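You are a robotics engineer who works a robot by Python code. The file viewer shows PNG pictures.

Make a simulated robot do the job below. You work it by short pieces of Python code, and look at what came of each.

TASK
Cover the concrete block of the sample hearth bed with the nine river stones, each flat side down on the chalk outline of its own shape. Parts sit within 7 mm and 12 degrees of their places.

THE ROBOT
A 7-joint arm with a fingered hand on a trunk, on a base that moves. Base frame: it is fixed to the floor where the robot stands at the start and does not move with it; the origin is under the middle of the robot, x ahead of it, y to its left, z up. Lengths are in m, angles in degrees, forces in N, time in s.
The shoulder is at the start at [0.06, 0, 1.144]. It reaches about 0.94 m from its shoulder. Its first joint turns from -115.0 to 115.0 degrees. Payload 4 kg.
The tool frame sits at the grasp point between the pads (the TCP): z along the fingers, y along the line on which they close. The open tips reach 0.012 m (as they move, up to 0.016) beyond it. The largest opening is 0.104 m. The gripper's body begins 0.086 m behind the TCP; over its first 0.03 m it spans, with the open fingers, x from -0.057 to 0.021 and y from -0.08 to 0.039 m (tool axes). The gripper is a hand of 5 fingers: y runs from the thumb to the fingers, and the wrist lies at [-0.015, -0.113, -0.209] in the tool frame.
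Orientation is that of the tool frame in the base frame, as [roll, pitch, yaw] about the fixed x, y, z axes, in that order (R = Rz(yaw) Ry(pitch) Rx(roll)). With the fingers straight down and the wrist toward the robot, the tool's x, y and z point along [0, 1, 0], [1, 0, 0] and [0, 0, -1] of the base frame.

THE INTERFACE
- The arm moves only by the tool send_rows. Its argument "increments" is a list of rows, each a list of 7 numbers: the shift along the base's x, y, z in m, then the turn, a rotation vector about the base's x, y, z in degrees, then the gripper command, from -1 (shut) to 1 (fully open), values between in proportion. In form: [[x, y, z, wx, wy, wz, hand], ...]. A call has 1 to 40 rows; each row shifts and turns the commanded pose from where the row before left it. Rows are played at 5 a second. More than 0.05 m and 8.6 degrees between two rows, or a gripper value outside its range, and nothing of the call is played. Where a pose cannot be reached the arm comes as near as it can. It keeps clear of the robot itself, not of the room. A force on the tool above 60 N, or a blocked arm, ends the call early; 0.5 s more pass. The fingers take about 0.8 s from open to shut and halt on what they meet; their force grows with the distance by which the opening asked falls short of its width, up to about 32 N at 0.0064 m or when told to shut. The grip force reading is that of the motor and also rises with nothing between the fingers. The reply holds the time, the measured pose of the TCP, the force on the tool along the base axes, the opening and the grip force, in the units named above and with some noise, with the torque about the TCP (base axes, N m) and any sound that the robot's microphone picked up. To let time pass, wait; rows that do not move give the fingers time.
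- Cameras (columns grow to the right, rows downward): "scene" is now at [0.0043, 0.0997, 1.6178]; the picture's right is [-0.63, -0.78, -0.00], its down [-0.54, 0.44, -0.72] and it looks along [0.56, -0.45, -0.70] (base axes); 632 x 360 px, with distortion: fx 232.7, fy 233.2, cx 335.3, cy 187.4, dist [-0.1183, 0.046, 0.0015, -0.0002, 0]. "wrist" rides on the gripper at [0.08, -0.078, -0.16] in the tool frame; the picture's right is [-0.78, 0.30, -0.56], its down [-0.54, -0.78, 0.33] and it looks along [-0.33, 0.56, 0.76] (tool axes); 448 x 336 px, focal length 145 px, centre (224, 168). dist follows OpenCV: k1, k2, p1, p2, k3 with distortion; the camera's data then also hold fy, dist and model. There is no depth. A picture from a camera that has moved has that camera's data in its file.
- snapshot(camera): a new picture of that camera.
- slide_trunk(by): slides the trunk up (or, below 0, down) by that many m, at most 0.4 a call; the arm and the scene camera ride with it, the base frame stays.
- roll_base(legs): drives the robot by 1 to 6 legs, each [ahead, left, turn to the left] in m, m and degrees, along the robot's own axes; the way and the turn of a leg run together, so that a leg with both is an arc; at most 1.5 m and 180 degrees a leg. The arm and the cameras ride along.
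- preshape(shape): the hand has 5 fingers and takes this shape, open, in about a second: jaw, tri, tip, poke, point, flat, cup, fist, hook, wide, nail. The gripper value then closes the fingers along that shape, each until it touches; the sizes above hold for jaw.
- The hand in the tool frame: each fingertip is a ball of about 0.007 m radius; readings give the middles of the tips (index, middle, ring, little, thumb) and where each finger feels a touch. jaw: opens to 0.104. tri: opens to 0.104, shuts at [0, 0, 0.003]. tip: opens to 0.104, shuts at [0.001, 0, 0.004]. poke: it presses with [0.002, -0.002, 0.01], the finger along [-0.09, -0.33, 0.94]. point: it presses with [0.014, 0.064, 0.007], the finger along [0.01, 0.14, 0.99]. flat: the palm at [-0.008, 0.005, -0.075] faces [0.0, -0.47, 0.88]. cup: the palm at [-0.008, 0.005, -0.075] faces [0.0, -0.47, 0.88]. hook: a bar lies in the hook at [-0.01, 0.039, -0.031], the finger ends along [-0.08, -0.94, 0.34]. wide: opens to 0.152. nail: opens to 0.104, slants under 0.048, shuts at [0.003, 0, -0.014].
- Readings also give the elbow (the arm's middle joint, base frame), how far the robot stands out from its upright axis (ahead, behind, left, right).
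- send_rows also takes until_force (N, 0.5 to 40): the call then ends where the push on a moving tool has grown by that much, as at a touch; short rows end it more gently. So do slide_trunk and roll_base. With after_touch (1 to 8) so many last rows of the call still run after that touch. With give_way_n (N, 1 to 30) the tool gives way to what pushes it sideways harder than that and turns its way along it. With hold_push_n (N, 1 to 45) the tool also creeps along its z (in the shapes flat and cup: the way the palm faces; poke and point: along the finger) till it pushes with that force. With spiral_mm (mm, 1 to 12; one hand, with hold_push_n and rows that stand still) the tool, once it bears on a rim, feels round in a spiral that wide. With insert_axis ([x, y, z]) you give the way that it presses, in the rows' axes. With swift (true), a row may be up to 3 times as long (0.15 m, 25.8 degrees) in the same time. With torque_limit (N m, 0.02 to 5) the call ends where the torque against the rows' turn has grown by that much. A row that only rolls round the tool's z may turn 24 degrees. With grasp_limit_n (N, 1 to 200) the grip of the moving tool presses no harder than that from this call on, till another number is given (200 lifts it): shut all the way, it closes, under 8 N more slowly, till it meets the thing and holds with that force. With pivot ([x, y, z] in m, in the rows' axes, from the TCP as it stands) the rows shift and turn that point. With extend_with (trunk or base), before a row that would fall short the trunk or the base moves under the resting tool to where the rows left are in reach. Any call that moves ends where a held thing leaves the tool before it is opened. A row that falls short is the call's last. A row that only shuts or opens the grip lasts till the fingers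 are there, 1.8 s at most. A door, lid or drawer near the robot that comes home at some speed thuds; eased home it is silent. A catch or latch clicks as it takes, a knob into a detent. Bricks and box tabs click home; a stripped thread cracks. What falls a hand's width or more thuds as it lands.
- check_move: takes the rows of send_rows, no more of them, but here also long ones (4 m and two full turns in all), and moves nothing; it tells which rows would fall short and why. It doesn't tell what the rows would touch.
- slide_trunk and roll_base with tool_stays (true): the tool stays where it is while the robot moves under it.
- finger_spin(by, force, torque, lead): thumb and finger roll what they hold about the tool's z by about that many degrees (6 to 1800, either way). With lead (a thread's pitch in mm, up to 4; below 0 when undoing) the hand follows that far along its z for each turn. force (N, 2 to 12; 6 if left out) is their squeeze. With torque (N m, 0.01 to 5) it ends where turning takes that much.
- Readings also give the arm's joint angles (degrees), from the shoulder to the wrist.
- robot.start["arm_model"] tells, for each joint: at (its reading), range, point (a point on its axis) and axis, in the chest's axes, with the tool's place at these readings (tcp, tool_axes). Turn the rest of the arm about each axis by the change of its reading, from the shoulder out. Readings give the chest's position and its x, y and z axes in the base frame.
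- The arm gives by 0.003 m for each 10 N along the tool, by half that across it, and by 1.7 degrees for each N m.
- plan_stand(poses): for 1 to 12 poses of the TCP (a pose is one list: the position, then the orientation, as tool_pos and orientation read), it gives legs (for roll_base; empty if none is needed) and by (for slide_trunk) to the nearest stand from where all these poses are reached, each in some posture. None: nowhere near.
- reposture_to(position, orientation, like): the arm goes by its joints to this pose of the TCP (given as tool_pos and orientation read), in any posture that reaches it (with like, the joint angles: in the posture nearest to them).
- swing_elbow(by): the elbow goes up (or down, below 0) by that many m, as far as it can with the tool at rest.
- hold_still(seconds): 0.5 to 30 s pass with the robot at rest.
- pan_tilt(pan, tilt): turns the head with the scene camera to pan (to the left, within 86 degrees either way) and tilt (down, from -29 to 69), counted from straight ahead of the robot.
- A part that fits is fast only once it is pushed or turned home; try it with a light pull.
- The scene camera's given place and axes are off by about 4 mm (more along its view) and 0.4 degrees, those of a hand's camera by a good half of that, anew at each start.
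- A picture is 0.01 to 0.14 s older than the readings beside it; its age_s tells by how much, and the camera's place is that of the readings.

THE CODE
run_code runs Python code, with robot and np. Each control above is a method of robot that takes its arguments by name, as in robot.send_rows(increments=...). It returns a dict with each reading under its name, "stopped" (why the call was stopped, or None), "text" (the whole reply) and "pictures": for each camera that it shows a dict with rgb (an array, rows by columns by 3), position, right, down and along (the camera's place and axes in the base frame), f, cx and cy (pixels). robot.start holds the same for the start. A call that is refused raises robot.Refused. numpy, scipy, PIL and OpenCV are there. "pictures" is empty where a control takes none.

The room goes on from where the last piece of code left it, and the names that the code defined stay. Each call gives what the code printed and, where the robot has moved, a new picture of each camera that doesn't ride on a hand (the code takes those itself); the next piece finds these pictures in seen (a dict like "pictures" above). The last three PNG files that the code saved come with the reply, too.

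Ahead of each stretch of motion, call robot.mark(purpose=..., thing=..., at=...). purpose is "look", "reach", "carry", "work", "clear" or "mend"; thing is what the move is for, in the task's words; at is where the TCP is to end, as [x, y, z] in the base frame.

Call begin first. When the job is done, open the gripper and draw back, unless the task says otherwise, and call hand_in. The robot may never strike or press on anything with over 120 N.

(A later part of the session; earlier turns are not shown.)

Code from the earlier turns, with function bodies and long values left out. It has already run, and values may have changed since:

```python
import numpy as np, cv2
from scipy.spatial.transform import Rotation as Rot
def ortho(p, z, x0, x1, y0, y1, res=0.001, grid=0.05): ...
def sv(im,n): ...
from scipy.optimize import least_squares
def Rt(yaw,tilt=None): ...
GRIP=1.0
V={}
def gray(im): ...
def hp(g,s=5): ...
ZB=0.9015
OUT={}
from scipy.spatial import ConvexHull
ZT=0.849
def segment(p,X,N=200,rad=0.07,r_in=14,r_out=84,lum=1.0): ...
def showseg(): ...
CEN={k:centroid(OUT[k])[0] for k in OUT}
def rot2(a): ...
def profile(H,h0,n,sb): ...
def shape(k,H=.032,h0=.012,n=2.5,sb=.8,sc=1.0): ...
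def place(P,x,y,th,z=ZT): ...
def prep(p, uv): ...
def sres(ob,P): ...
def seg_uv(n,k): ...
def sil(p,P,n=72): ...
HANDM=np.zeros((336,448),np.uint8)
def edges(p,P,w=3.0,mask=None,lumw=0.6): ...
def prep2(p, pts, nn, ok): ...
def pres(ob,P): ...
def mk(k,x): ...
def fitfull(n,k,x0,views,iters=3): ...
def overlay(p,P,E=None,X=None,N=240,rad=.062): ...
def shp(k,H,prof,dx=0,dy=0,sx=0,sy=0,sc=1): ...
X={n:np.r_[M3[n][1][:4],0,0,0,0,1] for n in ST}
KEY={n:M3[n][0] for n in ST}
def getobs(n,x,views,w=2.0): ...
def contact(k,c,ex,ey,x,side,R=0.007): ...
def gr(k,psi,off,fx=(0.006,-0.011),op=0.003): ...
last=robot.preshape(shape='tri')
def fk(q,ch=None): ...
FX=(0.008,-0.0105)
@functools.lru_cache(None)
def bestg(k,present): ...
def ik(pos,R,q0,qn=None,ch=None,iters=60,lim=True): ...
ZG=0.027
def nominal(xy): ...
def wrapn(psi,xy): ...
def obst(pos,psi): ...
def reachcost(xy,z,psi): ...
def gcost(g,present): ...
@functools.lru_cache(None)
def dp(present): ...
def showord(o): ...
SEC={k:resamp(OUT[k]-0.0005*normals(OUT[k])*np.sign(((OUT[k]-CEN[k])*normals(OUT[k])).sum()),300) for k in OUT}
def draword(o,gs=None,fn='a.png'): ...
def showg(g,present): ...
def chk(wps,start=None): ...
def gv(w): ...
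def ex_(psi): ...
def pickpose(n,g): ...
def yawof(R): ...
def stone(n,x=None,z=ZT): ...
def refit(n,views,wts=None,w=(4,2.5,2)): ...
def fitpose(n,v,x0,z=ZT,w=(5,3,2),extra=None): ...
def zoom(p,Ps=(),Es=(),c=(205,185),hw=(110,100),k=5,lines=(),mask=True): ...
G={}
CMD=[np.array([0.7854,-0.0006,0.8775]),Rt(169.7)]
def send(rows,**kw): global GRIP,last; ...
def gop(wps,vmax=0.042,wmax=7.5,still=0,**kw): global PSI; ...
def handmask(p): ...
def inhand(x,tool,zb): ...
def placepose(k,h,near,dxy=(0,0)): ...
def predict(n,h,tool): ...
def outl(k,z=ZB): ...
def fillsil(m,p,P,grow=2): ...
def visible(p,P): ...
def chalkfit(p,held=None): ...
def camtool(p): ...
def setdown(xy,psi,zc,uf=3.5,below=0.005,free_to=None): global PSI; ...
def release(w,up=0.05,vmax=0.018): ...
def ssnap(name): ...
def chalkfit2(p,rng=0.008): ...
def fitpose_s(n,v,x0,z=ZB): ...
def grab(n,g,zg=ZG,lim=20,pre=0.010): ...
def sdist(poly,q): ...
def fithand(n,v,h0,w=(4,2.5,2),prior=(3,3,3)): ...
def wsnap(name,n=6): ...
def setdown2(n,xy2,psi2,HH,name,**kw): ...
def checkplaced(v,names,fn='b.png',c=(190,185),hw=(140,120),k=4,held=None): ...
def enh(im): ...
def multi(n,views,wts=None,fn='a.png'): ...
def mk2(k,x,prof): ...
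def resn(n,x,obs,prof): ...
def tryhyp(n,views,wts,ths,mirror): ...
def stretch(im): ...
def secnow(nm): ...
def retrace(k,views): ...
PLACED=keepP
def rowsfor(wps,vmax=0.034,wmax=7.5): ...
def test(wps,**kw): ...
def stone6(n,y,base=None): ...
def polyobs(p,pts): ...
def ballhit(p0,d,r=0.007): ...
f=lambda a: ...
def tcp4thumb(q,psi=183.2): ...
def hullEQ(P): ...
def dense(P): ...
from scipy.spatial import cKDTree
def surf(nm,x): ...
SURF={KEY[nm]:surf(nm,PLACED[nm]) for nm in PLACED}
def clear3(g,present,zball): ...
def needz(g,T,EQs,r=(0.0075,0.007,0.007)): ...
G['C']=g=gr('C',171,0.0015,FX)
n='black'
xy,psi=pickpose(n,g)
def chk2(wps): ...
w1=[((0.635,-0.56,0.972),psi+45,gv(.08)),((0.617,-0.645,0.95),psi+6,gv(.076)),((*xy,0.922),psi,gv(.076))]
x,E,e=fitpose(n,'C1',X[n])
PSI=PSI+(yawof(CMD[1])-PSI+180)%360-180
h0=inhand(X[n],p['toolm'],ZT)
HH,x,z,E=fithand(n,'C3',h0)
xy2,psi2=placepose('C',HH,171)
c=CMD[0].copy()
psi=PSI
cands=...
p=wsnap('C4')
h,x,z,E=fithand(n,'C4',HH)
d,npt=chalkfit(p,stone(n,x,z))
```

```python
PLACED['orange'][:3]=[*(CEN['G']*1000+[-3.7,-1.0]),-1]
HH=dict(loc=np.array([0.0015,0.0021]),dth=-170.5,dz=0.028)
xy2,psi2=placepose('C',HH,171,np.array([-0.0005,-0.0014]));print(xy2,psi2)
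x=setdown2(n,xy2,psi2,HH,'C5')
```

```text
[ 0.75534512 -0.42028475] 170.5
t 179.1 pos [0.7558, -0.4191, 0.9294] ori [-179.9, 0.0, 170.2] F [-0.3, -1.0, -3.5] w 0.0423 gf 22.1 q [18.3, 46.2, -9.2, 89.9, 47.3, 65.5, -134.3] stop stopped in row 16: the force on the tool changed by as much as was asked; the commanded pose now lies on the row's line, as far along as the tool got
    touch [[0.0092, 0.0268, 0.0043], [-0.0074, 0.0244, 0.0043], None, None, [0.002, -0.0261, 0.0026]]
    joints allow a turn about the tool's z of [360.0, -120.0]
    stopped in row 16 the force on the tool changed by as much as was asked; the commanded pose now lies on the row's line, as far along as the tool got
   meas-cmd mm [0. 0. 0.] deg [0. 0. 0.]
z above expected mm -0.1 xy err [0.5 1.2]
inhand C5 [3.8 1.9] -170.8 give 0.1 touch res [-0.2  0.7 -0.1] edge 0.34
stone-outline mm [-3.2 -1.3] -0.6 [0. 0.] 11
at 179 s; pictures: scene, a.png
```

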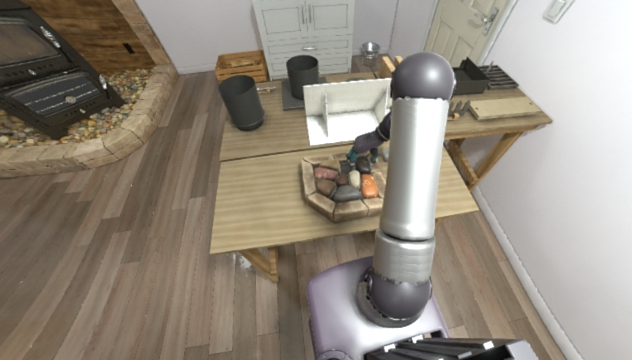

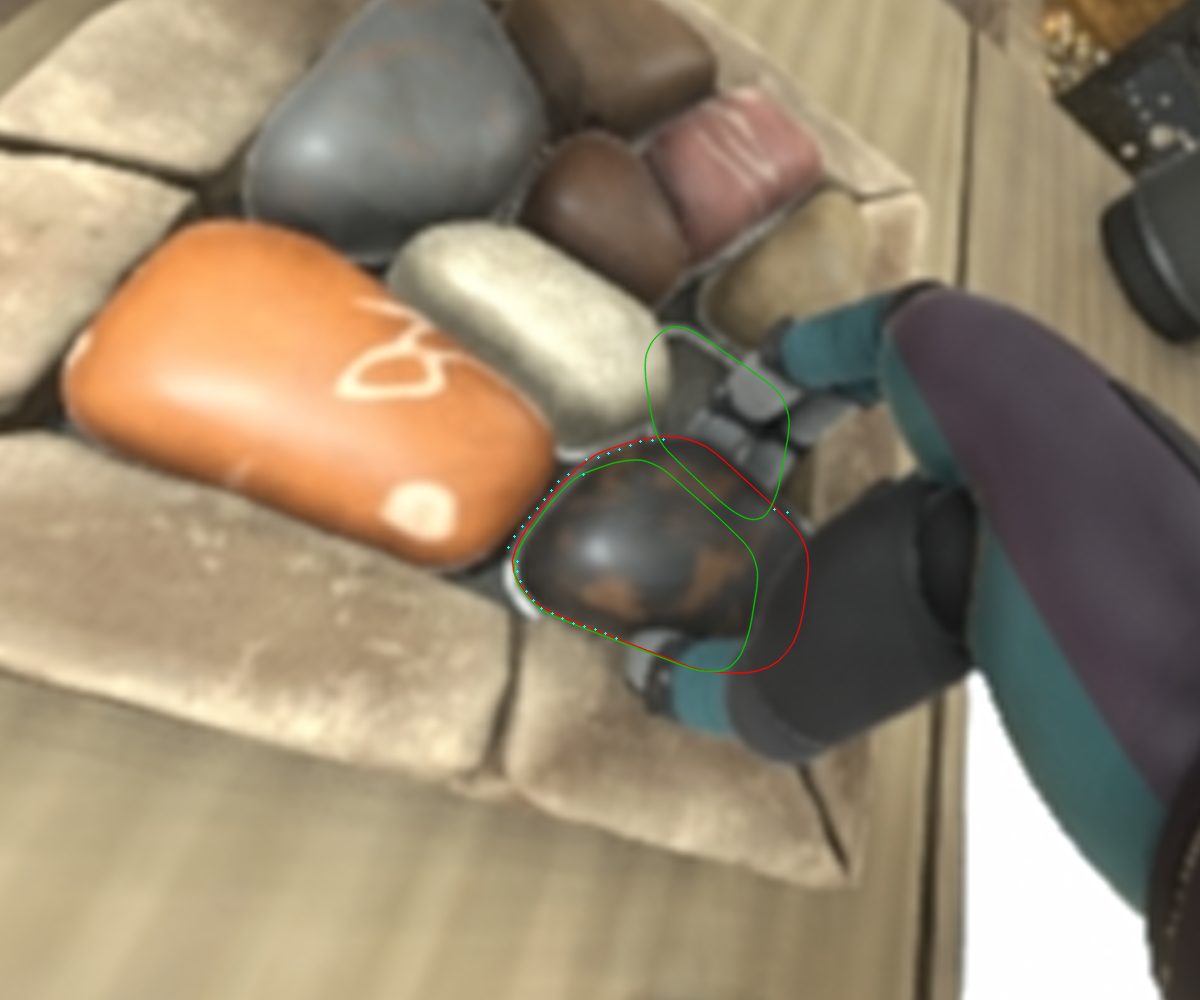

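```python
PLACED['black']=np.r_[CEN['C']*1000+[-.5,-.5],0,X['black'][3:]]
release(0.061,0.047)
p=wsnap('C6');checkplaced('C6',['black','cream','maroon','tan'],c=(170,170),hw=(110,95),k=5)
n='grey2';g=G['B'];xy,psi=pickpose(n,g);print(xy,psi)
robot.mark(purpose='reach',thing='square grey river stone',at=[*map(float,xy),ZT+ZG])
gop([((0.795,-0.52,0.974),psi,gv(.08)),((0.812,-0.558,0.955),psi,gv(.082)),((*xy,0.93),psi,gv(.082))],still=1,check=True)
p=wsnap('B1')
X[n][4:8]=0
x=multi(n,['b','c','D1','D3','A1','B1'],[1,1,1,1,.7,1.5])
```

```text
t 181.2 pos [0.7548, -0.4185, 0.9756] ori [-179.9, 0.0, 170.3] F [-0.7, -0.2, 0.1] w 0.0616 gf 0.0 q [18.0, 41.0, -9.5, 89.6, 45.1, 69.4, -130.2] stop None
    joints allow a turn about the tool's z of [360.0, -120.0]
   meas-cmd mm [-0.5  1.8 -0.8] deg [-0.1   0.02 -0.2 ]
C6 black off mm [-2.3 -0.3] deg -0.7 res 0.31 pts 54 chalk [0. 0.] 14
C6 cream off mm [-0.9 -3.2] deg -1.8 res 0.16 pts 45 chalk [0. 0.] 14
C6 maroon off mm [0.4 0.6] deg -1.1 res 0.33 pts 46 chalk [0. 0.] 14
C6 tan off mm [-1.5 -2.4] deg 3.2 res 0.21 pts 45 chalk [0. 0.] 14
[ 0.81571781 -0.56700263] 171.36694814584308
t 183.5 pos [0.816, -0.5671, 0.9286] ori [-180.0, -0.1, 171.2] F [-0.2, -0.3, 0.1] w 0.0821 gf 0.0 q [29.9, 63.9, -10.6, 54.2, 42.0, 84.6, -130.0] stop None
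    joints allow a turn about the tool's z of [120.0, -60.0]
   meas-cmd mm [ 0.3 -0.1 -1.4] deg [ 0.02  0.1  -0.17]
grey2 [ 818.16 -564.24   91.37   44.32    0.      0.      0.      0.      1.03   -0.9     0.88] -> [ 819.61 -563.25   91.59   40.4    -2.24   -2.49    0.01    0.08    1.04   -1.64    0.42] 0.8
at 184 s; pictures: scene, b.png, a.png
```

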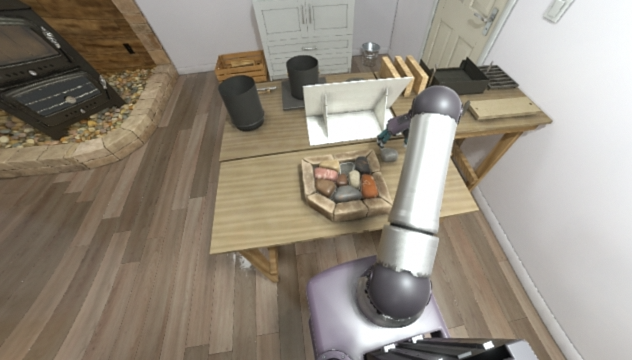

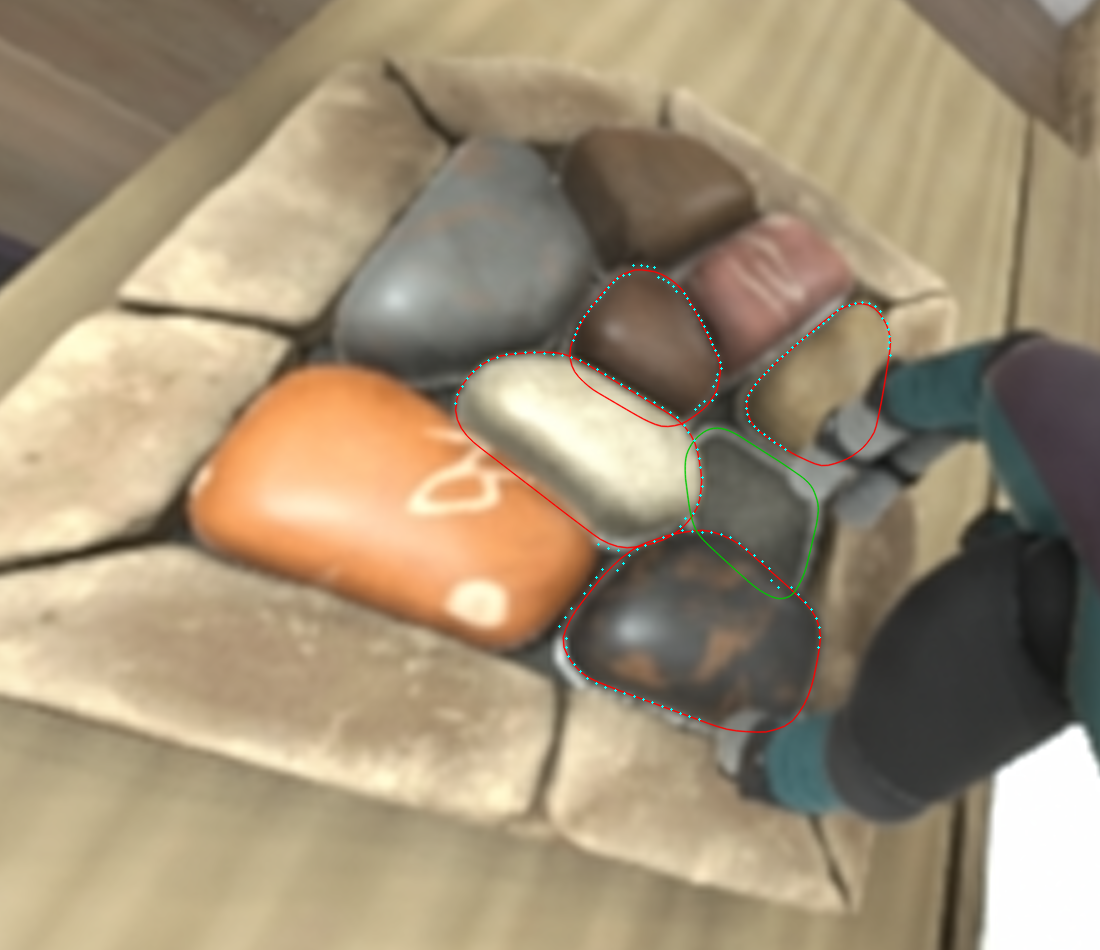

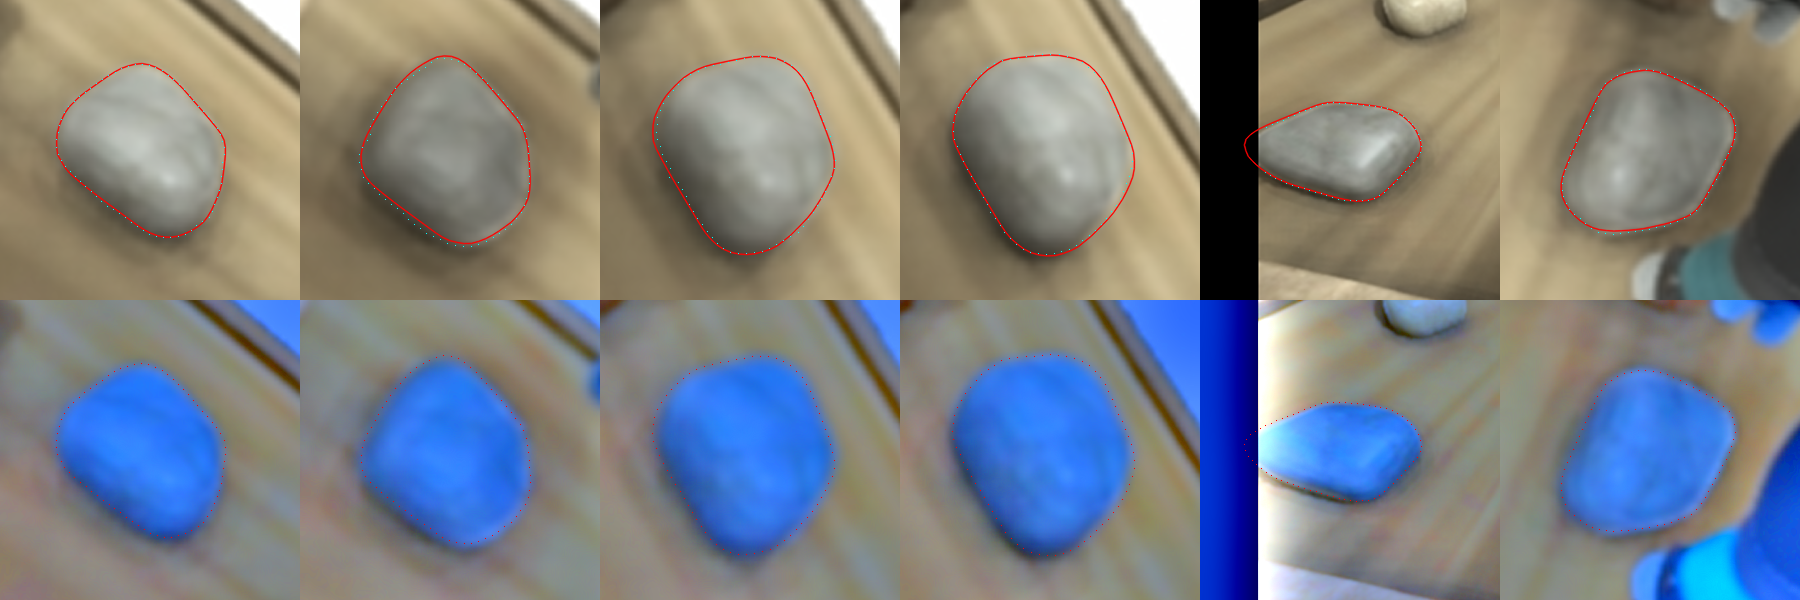

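```python
X[n]=x.copy();X[n][:3]=[819.1,-563.6,91.5]
PLACED['black'][:3]=[*(CEN['C']*1000+[-1.8,0]),-.7];PLACED['cream'][:3]=[*(CEN['F']*1000+[-.8,-2.3]),-1];PLACED['tan'][:3]=[*(CEN['A']*1000+[-1,-1]),1.5]
for nm in PLACED: SEC[KEY[nm]]=secnow(nm);SURF[KEY[nm]]=surf(nm,PLACED[nm])
T=cKDTree(np.vstack([SURF[j] for j in 'ADEFGHIC']))
for psi_ in(72,76,80,84):
    for off in(0,.001,.002,.003,.004,.005):
        g=gr('B',psi_,off,FX,op=0.0025);print('above %.1f'%(needz(g,T,None)*1e3),end=' ');showg(g,'ADEFGHIC')
```

```text
above 33.0 B grey2 psi 72 off 0 w 60 fr 11 aT -11 aF [14.  4.] dv -3.9 clear -4.5
above 33.5 B grey2 psi 72 off 1 w 60 fr 13 aT -7 aF [17.  2.] dv -4.1 clear -5.3
above 34.5 B grey2 psi 72 off 2 w 60 fr 11 aT -4 aF [15.  5.] dv -4.3 clear -5.9
above 35.0 B grey2 psi 72 off 3 w 60 fr 10 aT -7 aF [13.  8.] dv -4.5 clear -6.6
above 35.5 B grey2 psi 72 off 4 w 59 fr 14 aT -4 aF [17. 11.] dv -4.6 clear -7.2
above 36.0 B grey2 psi 72 off 5 w 59 fr 11 aT -1 aF [15.  9.] dv -4.7 clear -7.6
above 28.5 B grey2 psi 76 off 0 w 59 fr 13 aT -14 aF [9. 1.] dv -3.1 clear -2.0
above 31.0 B grey2 psi 76 off 1 w 59 fr 10 aT -11 aF [12.  4.] dv -3.2 clear -2.9
above 32.0 B grey2 psi 76 off 2 w 59 fr 7 aT -8 aF [10.  7.] dv -3.3 clear -3.8
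above 33.0 B grey2 psi 76 off 3 w 59 fr 9 aT -5 aF [13.  5.] dv -3.4 clear -4.6
above 33.5 B grey2 psi 76 off 4 w 59 fr 8 aT -7 aF [11.  8.] dv -3.5 clear -5.3
above 34.5 B grey2 psi 76 off 5 w 59 fr 12 aT -4 aF [14. 11.] dv -3.5 clear -5.9
above 34.5 B grey2 psi 80 off 0 w 59 fr 17 aT -18 aF [9. 2.] dv -2.0 clear -1.8
above 33.5 B grey2 psi 80 off 1 w 59 fr 13 aT -15 aF [7. 5.] dv -2.1 clear -0.9
above 31.5 B grey2 psi 80 off 2 w 59 fr 10 aT -12 aF [10.  3.] dv -2.2 clear -1.2
above 29.0 B grey2 psi 80 off 3 w 59 fr 6 aT -8 aF [8. 6.] dv -2.2 clear -2.1
above 31.0 B grey2 psi 80 off 4 w 59 fr 7 aT -5 aF [11.  4.] dv -2.3 clear -3.0
above 32.0 B grey2 psi 80 off 5 w 59 fr 10 aT -2 aF [14.  7.] dv -2.4 clear -3.8
above 36.0 B grey2 psi 84 off 0 w 58 fr 15 aT -17 aF [4. 3.] dv -0.9 clear -4.1
above 35.5 B grey2 psi 84 off 1 w 58 fr 17 aT -18 aF [7. 1.] dv -1.0 clear -3.3
above 35.0 B grey2 psi 84 off 2 w 59 fr 14 aT -15 aF [10.  4.] dv -1.0 clear -2.5
above 34.5 B grey2 psi 84 off 3 w 59 fr 10 aT -12 aF [8. 1.] dv -1.1 clear -1.7
above 33.5 B grey2 psi 84 off 4 w 59 fr 7 aT -9 aF [11.  4.] dv -1.2 clear -0.8
above 31.0 B grey2 psi 84 off 5 w 59 fr 9 aT -11 aF [9. 2.] dv -1.4 clear -1.2
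at 184 s; pictures: none, as the robot has not moved
```

```python
G['B']=g=gr('B',80,0.003,FX)
grab(n,g,zg=0.031,pre=0.012,lim=22);HELD=n;PSI=PSI+(yawof(CMD[1])-PSI+180)%360-180
p=wsnap('B3');print(last['fingertips'])
h0=inhand(X[n],p['toolm'],ZT);print(h0)
HH,x,z,E=fithand(n,'B3',h0)
sv(zoom(p,[stone(n,x,z)],[E],hw=(70,70),k=6,mask=False),'a.png')
xy2,psi2=placepose('B',HH,80);print(xy2,psi2)
c=CMD[0].copy();psi=PSI
w=[((c[0],c[1],0.91),psi,None),((0.812,-0.56,0.955),psi-6,None),((0.80,-0.525,0.988),psi-24,None),((*xy2,0.987),psi2,None)]
print(test(w+[((*xy2,0.93),psi2,None)]))
```

```text
t 186.7 pos [0.8168, -0.5664, 0.8795] ori [-180.0, -0.1, 171.2] F [-0.3, 0.4, 0.0] w 0.0543 gf 22.1 q [29.6, 69.1, -11.2, 53.2, 43.6, 81.4, -132.5] stop None
    mean force [0.28, 0.27, 0.02]
    touch [[0.0077, 0.0299, 0.0052], [-0.0084, 0.0319, 0.0039], None, None, [0.001, -0.0307, 0.0028]]
    joints allow a turn about the tool's z of [360.0, -60.0]
   meas-cmd mm [ 0.1 -0.  -0.5] deg [ 0.02  0.1  -0.3 ]
[[0.009, 0.0335, 0.0035], [-0.0095, 0.0364, 0.0035], [-0.0255, -0.0068, -0.0593], [-0.0363, -0.0078, -0.0656], [0.0004, -0.0356, 0.0026]]
{'loc': array([-0.00226173, -0.00246479]), 'dth': np.float64(-79.66285891423499), 'dz': np.float64(0.03117144095943447)}
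inhand B3 [-2.9 -2.9] -79.2 give -0.8 touch res [ 0.1 -0.2 -0.1] edge 0.18
[ 0.76534142 -0.36107044] 79.15097550561529
every row is in reach
at 187 s; pictures: scene, a.png
```

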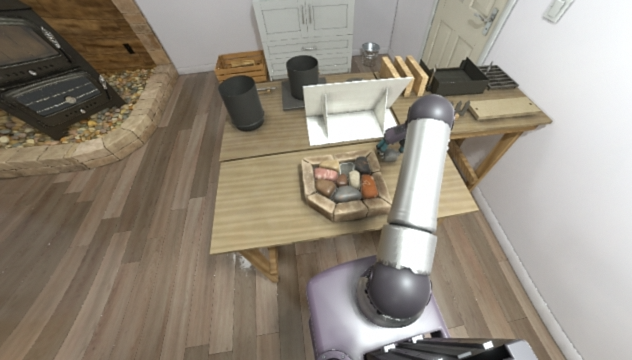

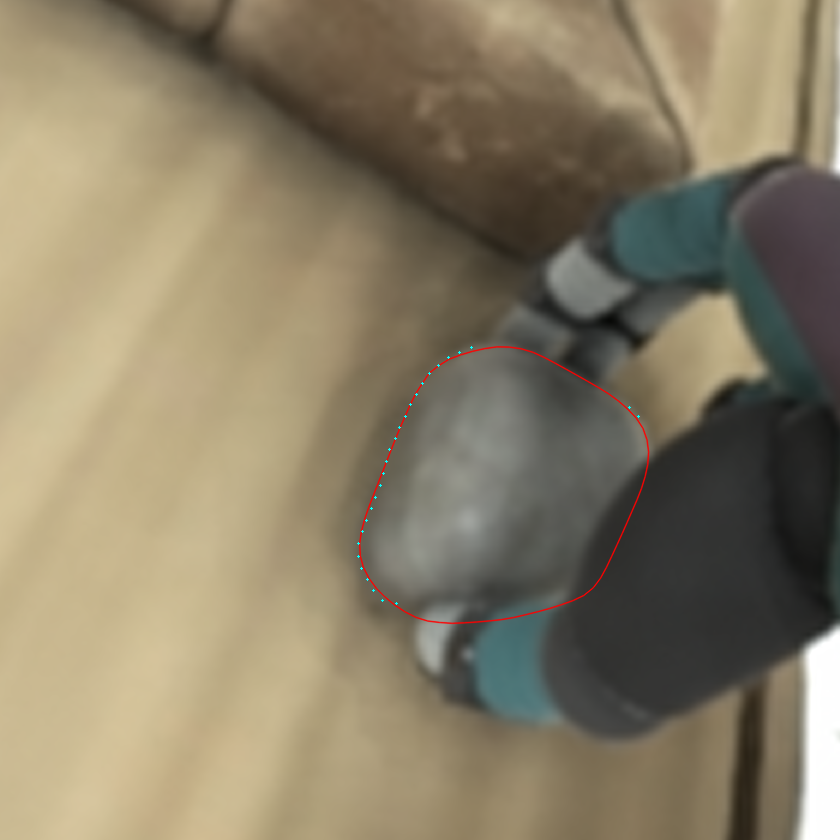

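```python
robot.mark(purpose='carry',thing='square grey river stone',at=[*map(float,xy2),ZB+HH['dz']])
gop(w,vmax=0.032,wmax=7,still=1,check=True)
p=wsnap('B4');print(last['fingertips']);h,x,z,E=fithand(n,'B4',HH)
checkplaced('B4',['tan','pink','maroon','cream','brown'],held=stone(n,x,z),c=(170,200),hw=(120,100),k=5)
sv(zoom(p,[stone(n,x,z)],[E],hw=(70,70),k=6,mask=False),'a.png')
```

```text
t 191.8 pos [0.7668, -0.3606, 0.9882] ori [-179.7, 0.2, 79.1] F [0.3, -0.6, -2.8] w 0.0513 gf 22.1 q [-18.1, 24.5, -26.4, 118.8, 68.2, 6.0, -58.0] stop None
    touch [[0.0077, 0.0301, 0.0051], [-0.0081, 0.0322, 0.0033], None, None, [0.0006, -0.0306, 0.004]]
    joints allow a turn about the tool's z of [200.0, -220.0]
   meas-cmd mm [1.5 0.5 1.2] deg [-0.14  0.33 -0.05]
[[0.009, 0.0335, 0.0035], [-0.0095, 0.0364, 0.0035], [-0.025, -0.004, -0.0646], [-0.0374, -0.0057, -0.07], [0.0002, -0.0346, 0.0027]]
inhand B4 [-1.6 -2.7] -79.8 give -0.6 touch res [-0.2 -0.   0. ] edge 0.13
B4 tan off mm [-1.8  0.2] deg 1.1 res 0.24 pts 47 chalk [0.00025 0.0015 ] 23
B4 pink off mm [-0.8 -0.3] deg -1.0 res 0.19 pts 70 chalk [0.00025 0.0015 ] 23
B4 maroon off mm [-1.3 -0.5] deg -0.7 res 0.27 pts 70 chalk [0.00025 0.0015 ] 23
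B4 cream off mm [-0.9 -4.7] deg 1.4 res 0.35 pts 50 chalk [0.00025 0.0015 ] 23
B4 brown off mm [1.1 0.6] deg -3.3 res 0.25 pts 72 chalk [0.00025 0.0015 ] 23
at 192 s; pictures: scene, b.png, a.png
```

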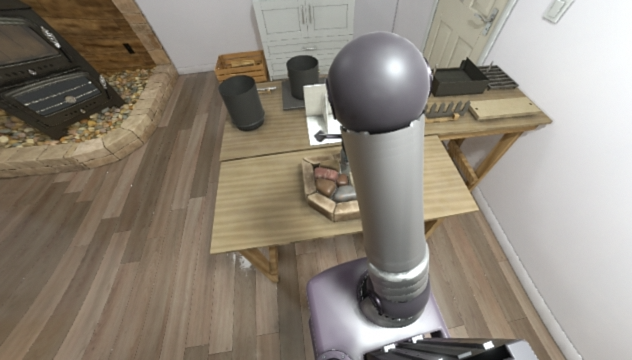

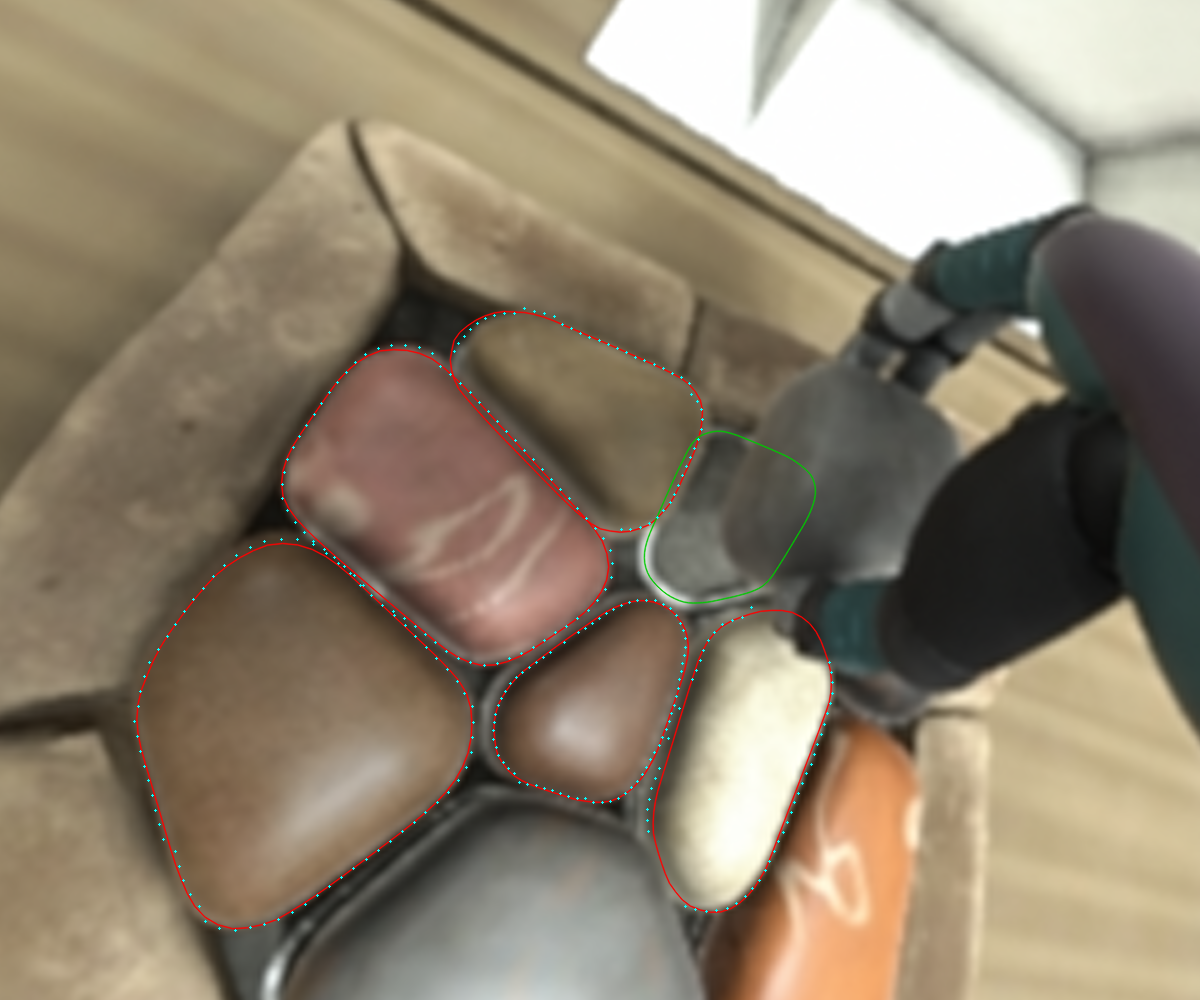

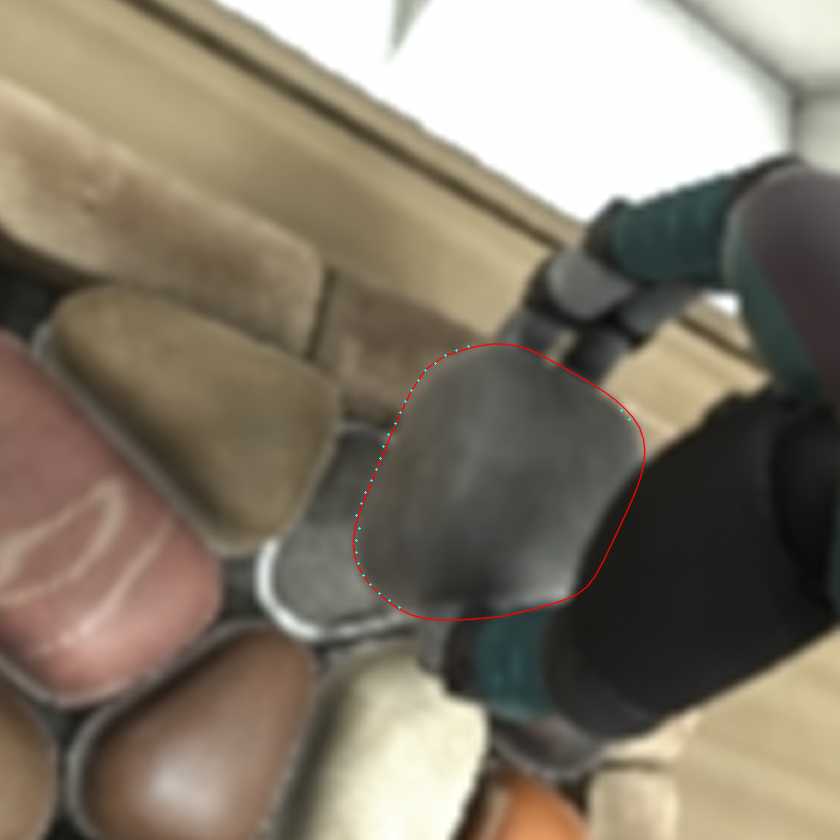

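```python
HH=dict(loc=np.array([-0.0020,-0.0027]),dth=-79.6,dz=0.031)
xy2,psi2=placepose('B',HH,80,np.array([-0.0007,-0.0002]));print(xy2,psi2)
def setdown(xy,psi,zc,uf=3.0,below=0.005,slow=0.012):
    global PSI
    p0=CMD[0].copy();y0=yawof(CMD[1]);dpsi=(psi-y0+180)%360-180
    rv=(Rt(psi)*CMD[1].inv()).as_rotvec(degrees=True)
    z1=zc+slow;n1=max(2,int(np.ceil((p0[2]-z1)/0.0045)));rows=[]
    for i in range(n1):
        a=0.5 if i<2 else 0
        rows.append([*map(float,(np.array(xy)-p0[:2])*a),float((z1-p0[2])/n1),*map(float,rv*a),GRIP])
    rows+=[[0,0,-0.00167,0,0,0,GRIP]]*int(round((slow+below)/0.00167))
    PSI=PSI+dpsi
    return send(rows,until_force=uf)
x=setdown2(n,xy2,psi2,HH,'B5')
```

```text
[ 0.76461152 -0.36221218] 79.60000000000002
t 195.7 pos [0.7646, -0.3607, 0.937] ori [-179.6, 0.2, 79.5] F [-0.2, -0.4, -3.8] w 0.0519 gf 21.8 q [20.1, 31.2, 17.7, 119.6, 58.4, -12.7, -58.8] stop stopped in row 17: the force on the tool changed by as much as was asked; the commanded pose now lies on the row's line, as far along as the tool got
    touch [[0.0082, 0.0301, 0.0048], [-0.0087, 0.0325, 0.0035], None, None, [0.0011, -0.0315, 0.004]]
    joints allow a turn about the tool's z of [340.0, -220.0]
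    stopped in row 17 the force on the tool changed by as much as was asked; the commanded pose now lies on the row's line, as far along as the tool got
   meas-cmd mm [0. 0. 0.] deg [0. 0. 0.]
z above expected mm 4.5 xy err [-0.   1.5]
inhand B5 [-1.3 -2. ] -80.8 give 0.0 touch res [-0.2  0.6 -0.2] edge 0.22
stone-outline mm [-0.9  1.1] -1.3 [0. 0.] 1
at 196 s; pictures: scene, a.png
```

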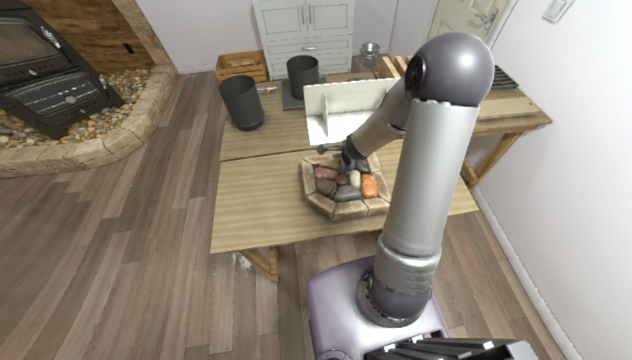

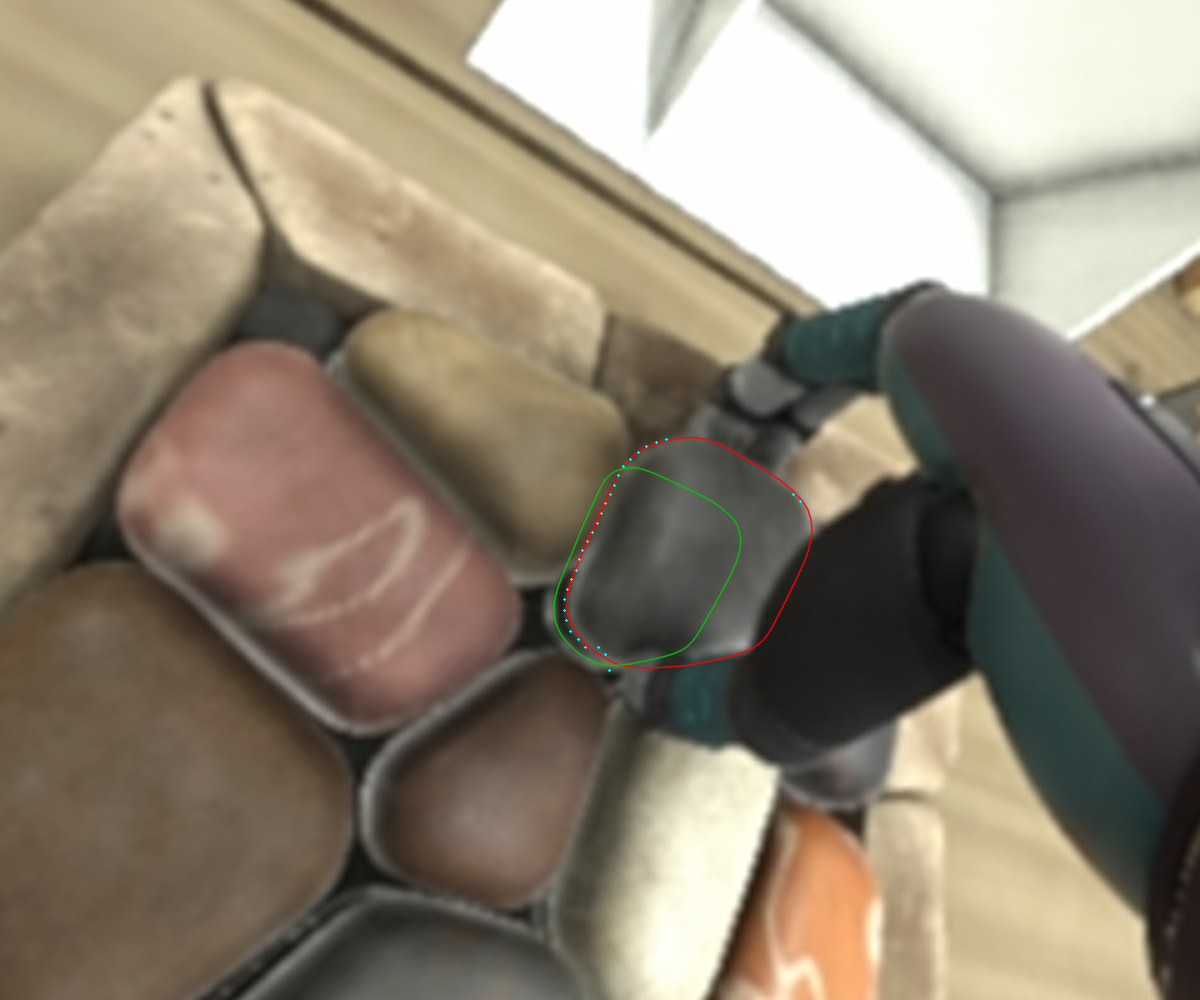

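```python
PLACED['grey2']=np.r_[CEN['B']*1000,0,X['grey2'][3:]]
c=CMD[0].copy()
robot.mark(purpose='clear',thing='square grey river stone',at=[float(c[0]+0.002),float(c[1]),0.99])
w_=gv(0.064)
send([[0.0012,0,0.001,0,0,0,w_],[0,0,0,0,0,0,w_],[0,0,0,0,0,0,w_],[0.0005,0,0.005,0,0,0,w_],[0,0,0.012,0,0,0,gv(0.068)],[0,0,0.018,0,0,0,gv(0.08)],[0,0,0.012,0,0,0,gv(0.095)],[0,0,0.006,0,0,0,1]])
p=wsnap('B6');checkplaced('B6',['grey2','tan','pink','maroon','cream','brown'],c=(170,200),hw=(120,100),k=5)
```

```text
t 197.9 pos [0.7672, -0.3615, 0.9917] ori [-180.0, 0.2, 79.6] F [1.2, -0.9, 0.4] w 0.0964 gf 0.1 q [-18.6, 24.2, -27.1, 118.7, 69.3, 6.4, -59.6] stop None
    joints allow a turn about the tool's z of [200.0, -220.0]
   meas-cmd mm [0.9 0.7 0.7] deg [-0.2   0.04 -0.  ]
Traceback (most recent call last):
  File "code83", line 7, in <module>
    p=wsnap('B6');checkplaced('B6',['grey2','tan','pink','maroon','cream','brown'],c=(170,200),hw=(120,100),k=5)
                  ~~~~~~~~~~~^^^^^^^^^^^^^^^^^^^^^^^^^^^^^^^^^^^^^^^^^^^^^^^^^^^^^^^^^^^^^^^^^^^^^^^^^^^^^^^^^^^
  File "code33", line 6, in checkplaced
    p=V[v];d,npt=chalkfit(p,held);Ps=[];Es=[]
                 ~~~~~~~~^^^^^^^^
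  File "code27", line 11, in chalkfit
    P=np.vstack([outl(k) for k in OUT if NAME[k] not in PLACED]);P=P[((P-p['position'])@p['along'])>0.03]
ValueError: need at least one array to concatenate
at 198 s; pictures: scene
```

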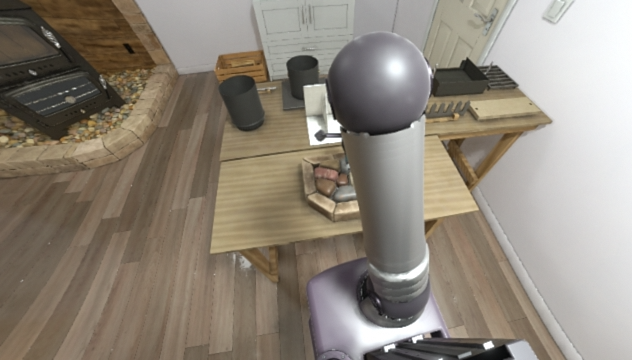

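```python
robot.mark(purpose='clear',thing='hearth bed with the nine river stones',at=[0.60,-0.70,1.06])
gop([((0.765,-0.455,1.0),82,1)],still=1,check=True)
p=wsnap('Z1',10)
def regrim(v,ref='d'):
    # register by the rim's top against the picture of the empty bed
    box=(0.56,0.87,-0.51,-0.18);res=0.0005
    a=gray(ortho(V[ref],0.915,*box,res,0));b=gray(ortho(V[v],0.915,*box,res,0))
    def valid(p,stones):
        m=p['mask'].copy()
        if stones:
            for nm in PLACED: m=fillsil(m,p,stone(nm,PLACED[nm],ZB),3)
        q=dict(p);q['rgbf']=np.dstack([(1-m)*255.]*3);return ortho(q,0.915,*box,res,0)[...,0]>250
    ring=np.zeros(a.shape,np.uint8);H=np.vstack(list(OUT.values()));H=H[ConvexHull(H).vertices]
    cv2.fillPoly(ring,[np.round(np.c_[(box[3]-H[:,1])/res,(box[1]-H[:,0])/res]).astype(np.int32)],1)
    dist=cv2.distanceTransform(1-ring,cv2.DIST_L2,5)*res;m=(dist>0.012)&(dist<0.036)
    m&=cv2.erode((valid(V[ref],False)&valid(V[v],True)).astype(np.uint8),np.ones((15,15)))>0
    A=hp(np.log(a+5),6);B=hp(np.log(b+5),6);best=[]
    for i in range(-8,9):
        for j in range(-8,9): best.append((np.corrcoef(A[m],np.roll(B,(-i,-j),(0,1))[m])[0,1],-i*res,-j*res))
    return max(best),m.sum()
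def final(v,names,fn,**kw):
    global chalkfit
    (cc,dx,dy),mm=regrim(v);print(v,'rim shift mm',dx*1e3,dy*1e3,'corr',round(cc,2),mm)
    keep=chalkfit;chalkfit=lambda p,held=None:(np.array([dx,dy]),0)
    try: checkplaced(v,names,fn=fn,**kw)
    finally: chalkfit=keep
final('Z1',list(PLACED),'a.png',c=(115,165),hw=(115,135),k=4)
final('B6',['grey2','tan','pink','maroon','cream','brown'],'b.png',c=(170,200),hw=(120,100),k=5)
```

```text
t 200.0 pos [0.7652, -0.4547, 1.0005] ori [-179.7, 0.1, 81.8] F [0.1, -0.2, 0.5] w 0.0964 gf 0.0 q [1.8, 24.4, -21.5, 114.5, 70.5, 15.9, -75.2] stop None
    joints allow a turn about the tool's z of [210.0, -200.0]
   meas-cmd mm [0.2 0.3 0.5] deg [-0.06  0.31 -0.2 ]
Z1 rim shift mm 0.0 0.5 corr 0.86 28891
Z1 brown off mm [ 0.1 -0.8] deg -0.1 res 0.22 pts 30 chalk [0.     0.0005] 0
Z1 pink off mm [ 0.  -1.1] deg -0.7 res 0.29 pts 72 chalk [0.     0.0005] 0
Z1 tan off mm [-3.2 -0.8] deg -0.7 res 0.3 pts 46 chalk [0.     0.0005] 0
Z1 cream off mm [-1.3 -2. ] deg 0.8 res 0.32 pts 72 chalk [0.     0.0005] 0
Z1 maroon off mm [-1.7  1.5] deg -1.5 res 0.21 pts 72 chalk [0.     0.0005] 0
Z1 grey off mm [ 0.9 -4. ] deg -0.5 res 0.34 pts 47 chalk [0.     0.0005] 0
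Z1 orange off mm [-4.9 -2.3] deg -0.6 res 0.32 pts 72 chalk [0.     0.0005] 0
Z1 black off mm [-3.5  1.6] deg -0.5 res 0.31 pts 55 chalk [0.     0.0005] 0
Z1 grey2 off mm [-2.1  1.2] deg -1.4 res 0.31 pts 66 chalk [0.     0.0005] 0
B6 rim shift mm 0.0 -0.5 corr 0.86 28305
B6 grey2 off mm [-1.3  1.9] deg -4.4 res 0.38 pts 53 chalk [ 0.     -0.0005] 0
B6 tan off mm [-1.3 -2.1] deg -0.2 res 0.42 pts 50 chalk [ 0.     -0.0005] 0
B6 pink off mm [-0.6  0.6] deg -1.5 res 0.15 pts 70 chalk [ 0.     -0.0005] 0
B6 maroon off mm [-1.1 -0. ] deg -1.1 res 0.31 pts 72 chalk [ 0.     -0.0005] 0
B6 cream off mm [-1.2 -2.6] deg 7.6 res 0.7 pts 54 chalk [ 0.     -0.0005] 0
B6 brown off mm [1.1 1.3] deg -3.3 res 0.31 pts 72 chalk [ 0.     -0.0005] 0
at 200 s; pictures: scene, a.png, b.png
```

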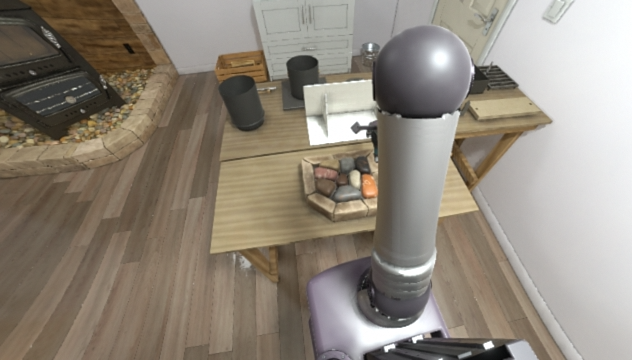

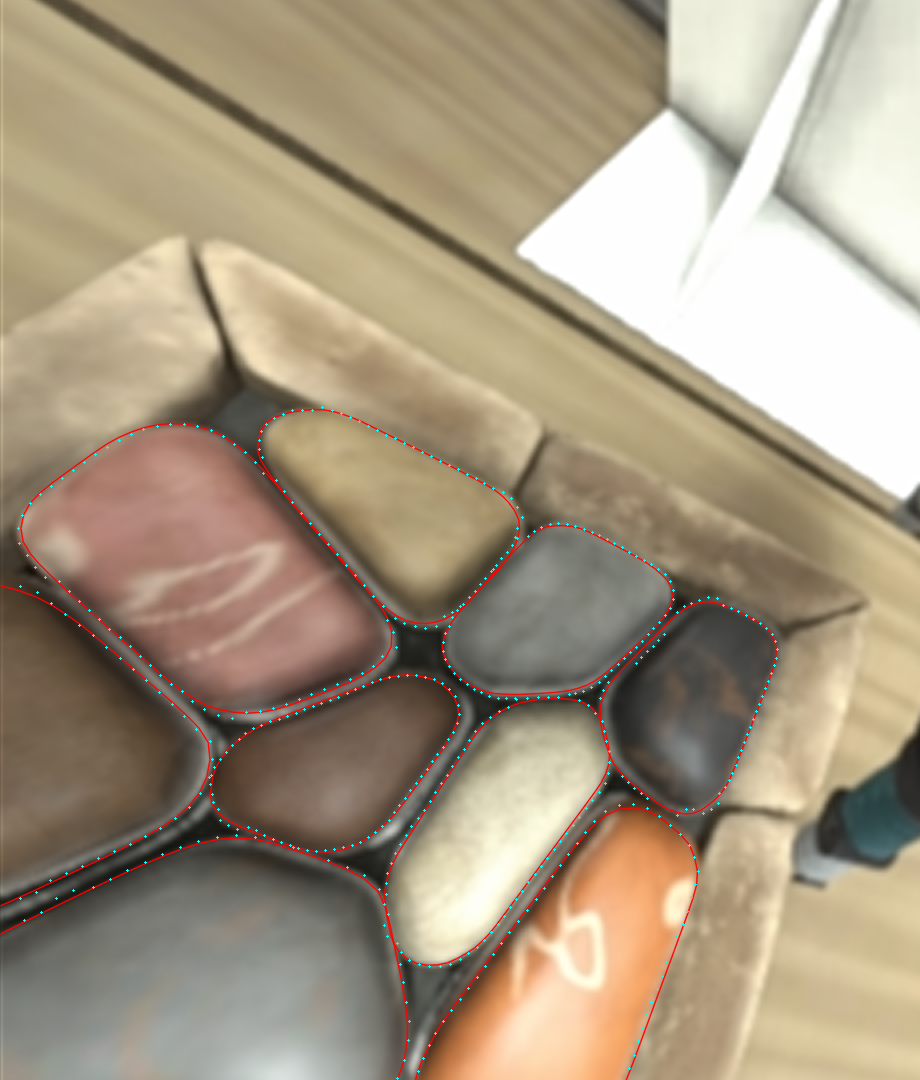

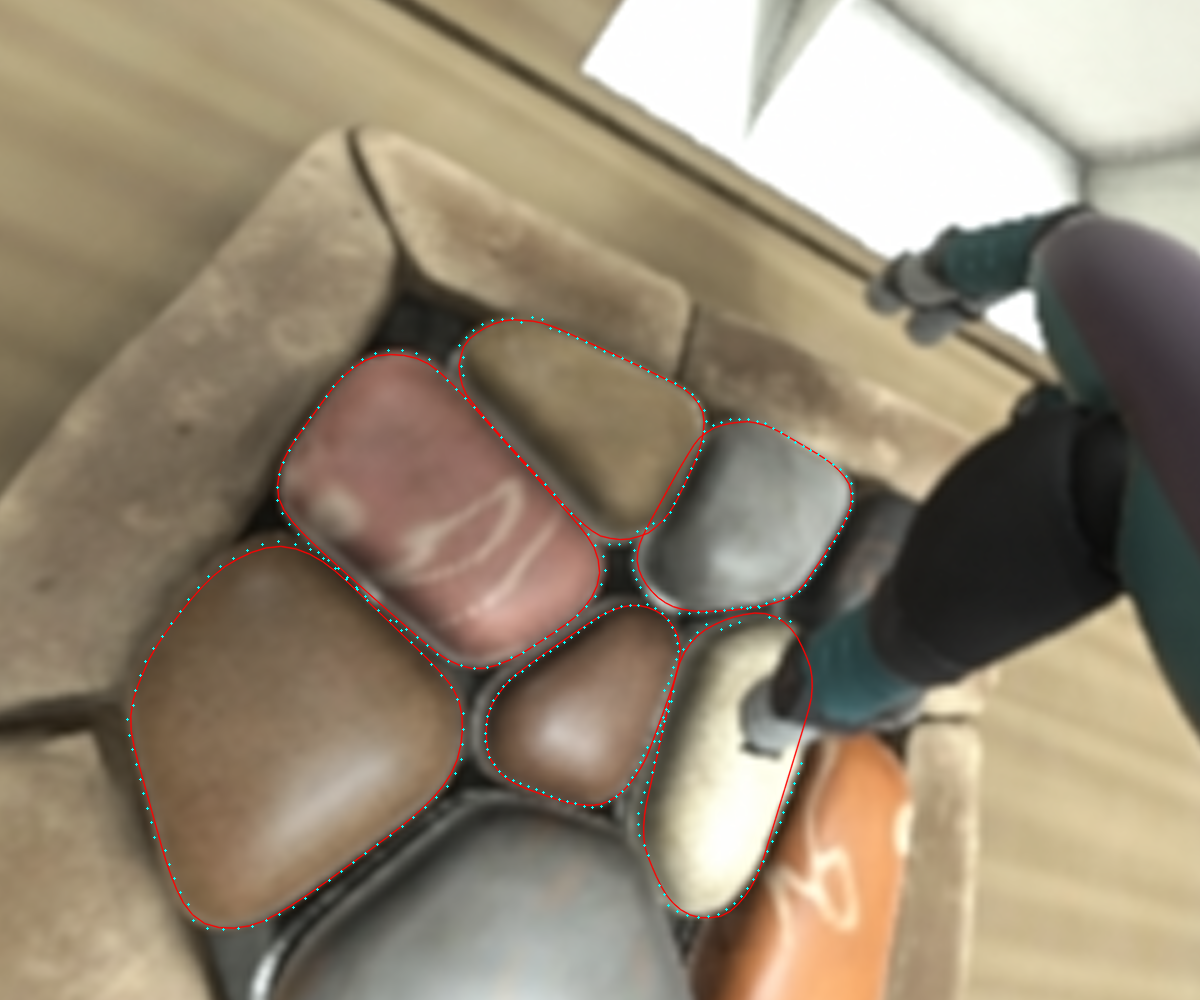

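```python
def fit6(nm,views,x0,z0,others=True):
    y=np.r_[x0[:2],z0*1000,0,0,0.];th=x0[2]
    def S(y):
        P=stone(nm,np.r_[0,0,th,X[nm][3:]],0)-[0,0,.02]
        return Rot.from_rotvec(y[3:6],degrees=True).apply(P)+y[:3]/1000+[0,0,.02]
    for ww in(3,2,1.5):
        obs=[]
        for v in views:
            p=V[v];m=p.get('mask',HANDM).copy()
            if others:
                me=np.linalg.norm(np.r_[x0[:2]/1000,ZB]-p['position'])
                for o in PLACED:
                    if o!=nm and np.linalg.norm(np.r_[PLACED[o][:2]/1000,ZB]-p['position'])<me: m=fillsil(m,p,stone(o,PLACED[o],ZB),1)
            obs.append(prep2(p,*edges(p,S(y),w=ww,mask=m)))
        rr=least_squares(lambda y:np.concatenate([pres(ob,S(y)) for ob in obs]),y,loss='soft_l1',f_scale=.6);y=rr.x
    return y,np.mean(np.abs(rr.fun))
for nm,vs in(('orange',['G6','C4','C6','Z1']),('grey',['I11','G4','G6','C4','C6','Z1']),('black',['C6','Z1']),('grey2',['B6','Z1']),('tan',['A6','E4','G4','B4','Z1']),('cream',['F6','I11','G4','C4','Z1']),('pink',['D6','A6','E6','B4','Z1']),('brown',['A4','E4','G4','F6','B4']),('maroon',['E6','G4','C6','B4','Z1'])):
    y,e=fit6(nm,vs,PLACED[nm],ZB);o=y[:2]-CEN[KEY[nm]]*1000
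    print(nm,'off',o.round(1),'|%.1f|'%np.hypot(*o),'z %.1f'%(y[2]-ZB*1000),'tilt',y[3:5].round(1),'yaw %.1f'%(y[5]+PLACED[nm][2]),'res %.2f'%e)
y,e=fit6('orange',['f','H4','A4','G1'],X['orange'],ZT,False);print('orange on the table',(y[2]-ZT*1000).round(1),y[3:].round(1),e)
y,e=fit6('grey',['d','e','E4','A4','I1'],X['grey'],ZT,False);print('grey on the table',(y[2]-ZT*1000).round(1),y[3:].round(1),e)
sv(zoom(V['Z1'],c=(120,230),hw=(120,105),k=5,mask=False),'a.png')
```

```text
orange off [-3.6 -1.2] |3.8| z 0.7 tilt [-2.   4.5] yaw -1.1 res 0.57
grey off [ 0.6 -2.9] |3.0| z 0.2 tilt [ 5.4 -0.2] yaw -1.7 res 0.63
black off [-2.6  1.1] |2.8| z -0.8 tilt [-11.1  -0.8] yaw -0.4 res 0.82
grey2 off [-2.3  1.8] |2.9| z 1.5 tilt [-6.1  4. ] yaw -4.1 res 0.48
tan off [ 0.3 -0. ] |0.3| z -4.4 tilt [ 0.9 -9.3] yaw 0.2 res 0.48
cream off [-1.  -1.2] |1.6| z -0.9 tilt [-9.2  2.6] yaw -0.5 res 0.43
pink off [0.4 1.1] |1.2| z -1.1 tilt [-0.8  0.4] yaw -0.3 res 0.46
brown off [-0.5  0.2] |0.6| z -0.1 tilt [-16.1  -6.2] yaw -1.4 res 0.64
maroon off [-1.   2.2] |2.4| z -0.9 tilt [-1.1  4.7] yaw -1.2 res 0.49
orange on the table -0.5 [ 1.2 -1.4 -0.2] 0.5213073660352566
grey on the table -0.1 [ 1.3 -1.9 -1.1] 0.6508418527401771
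at 200 s; pictures: a.png
```

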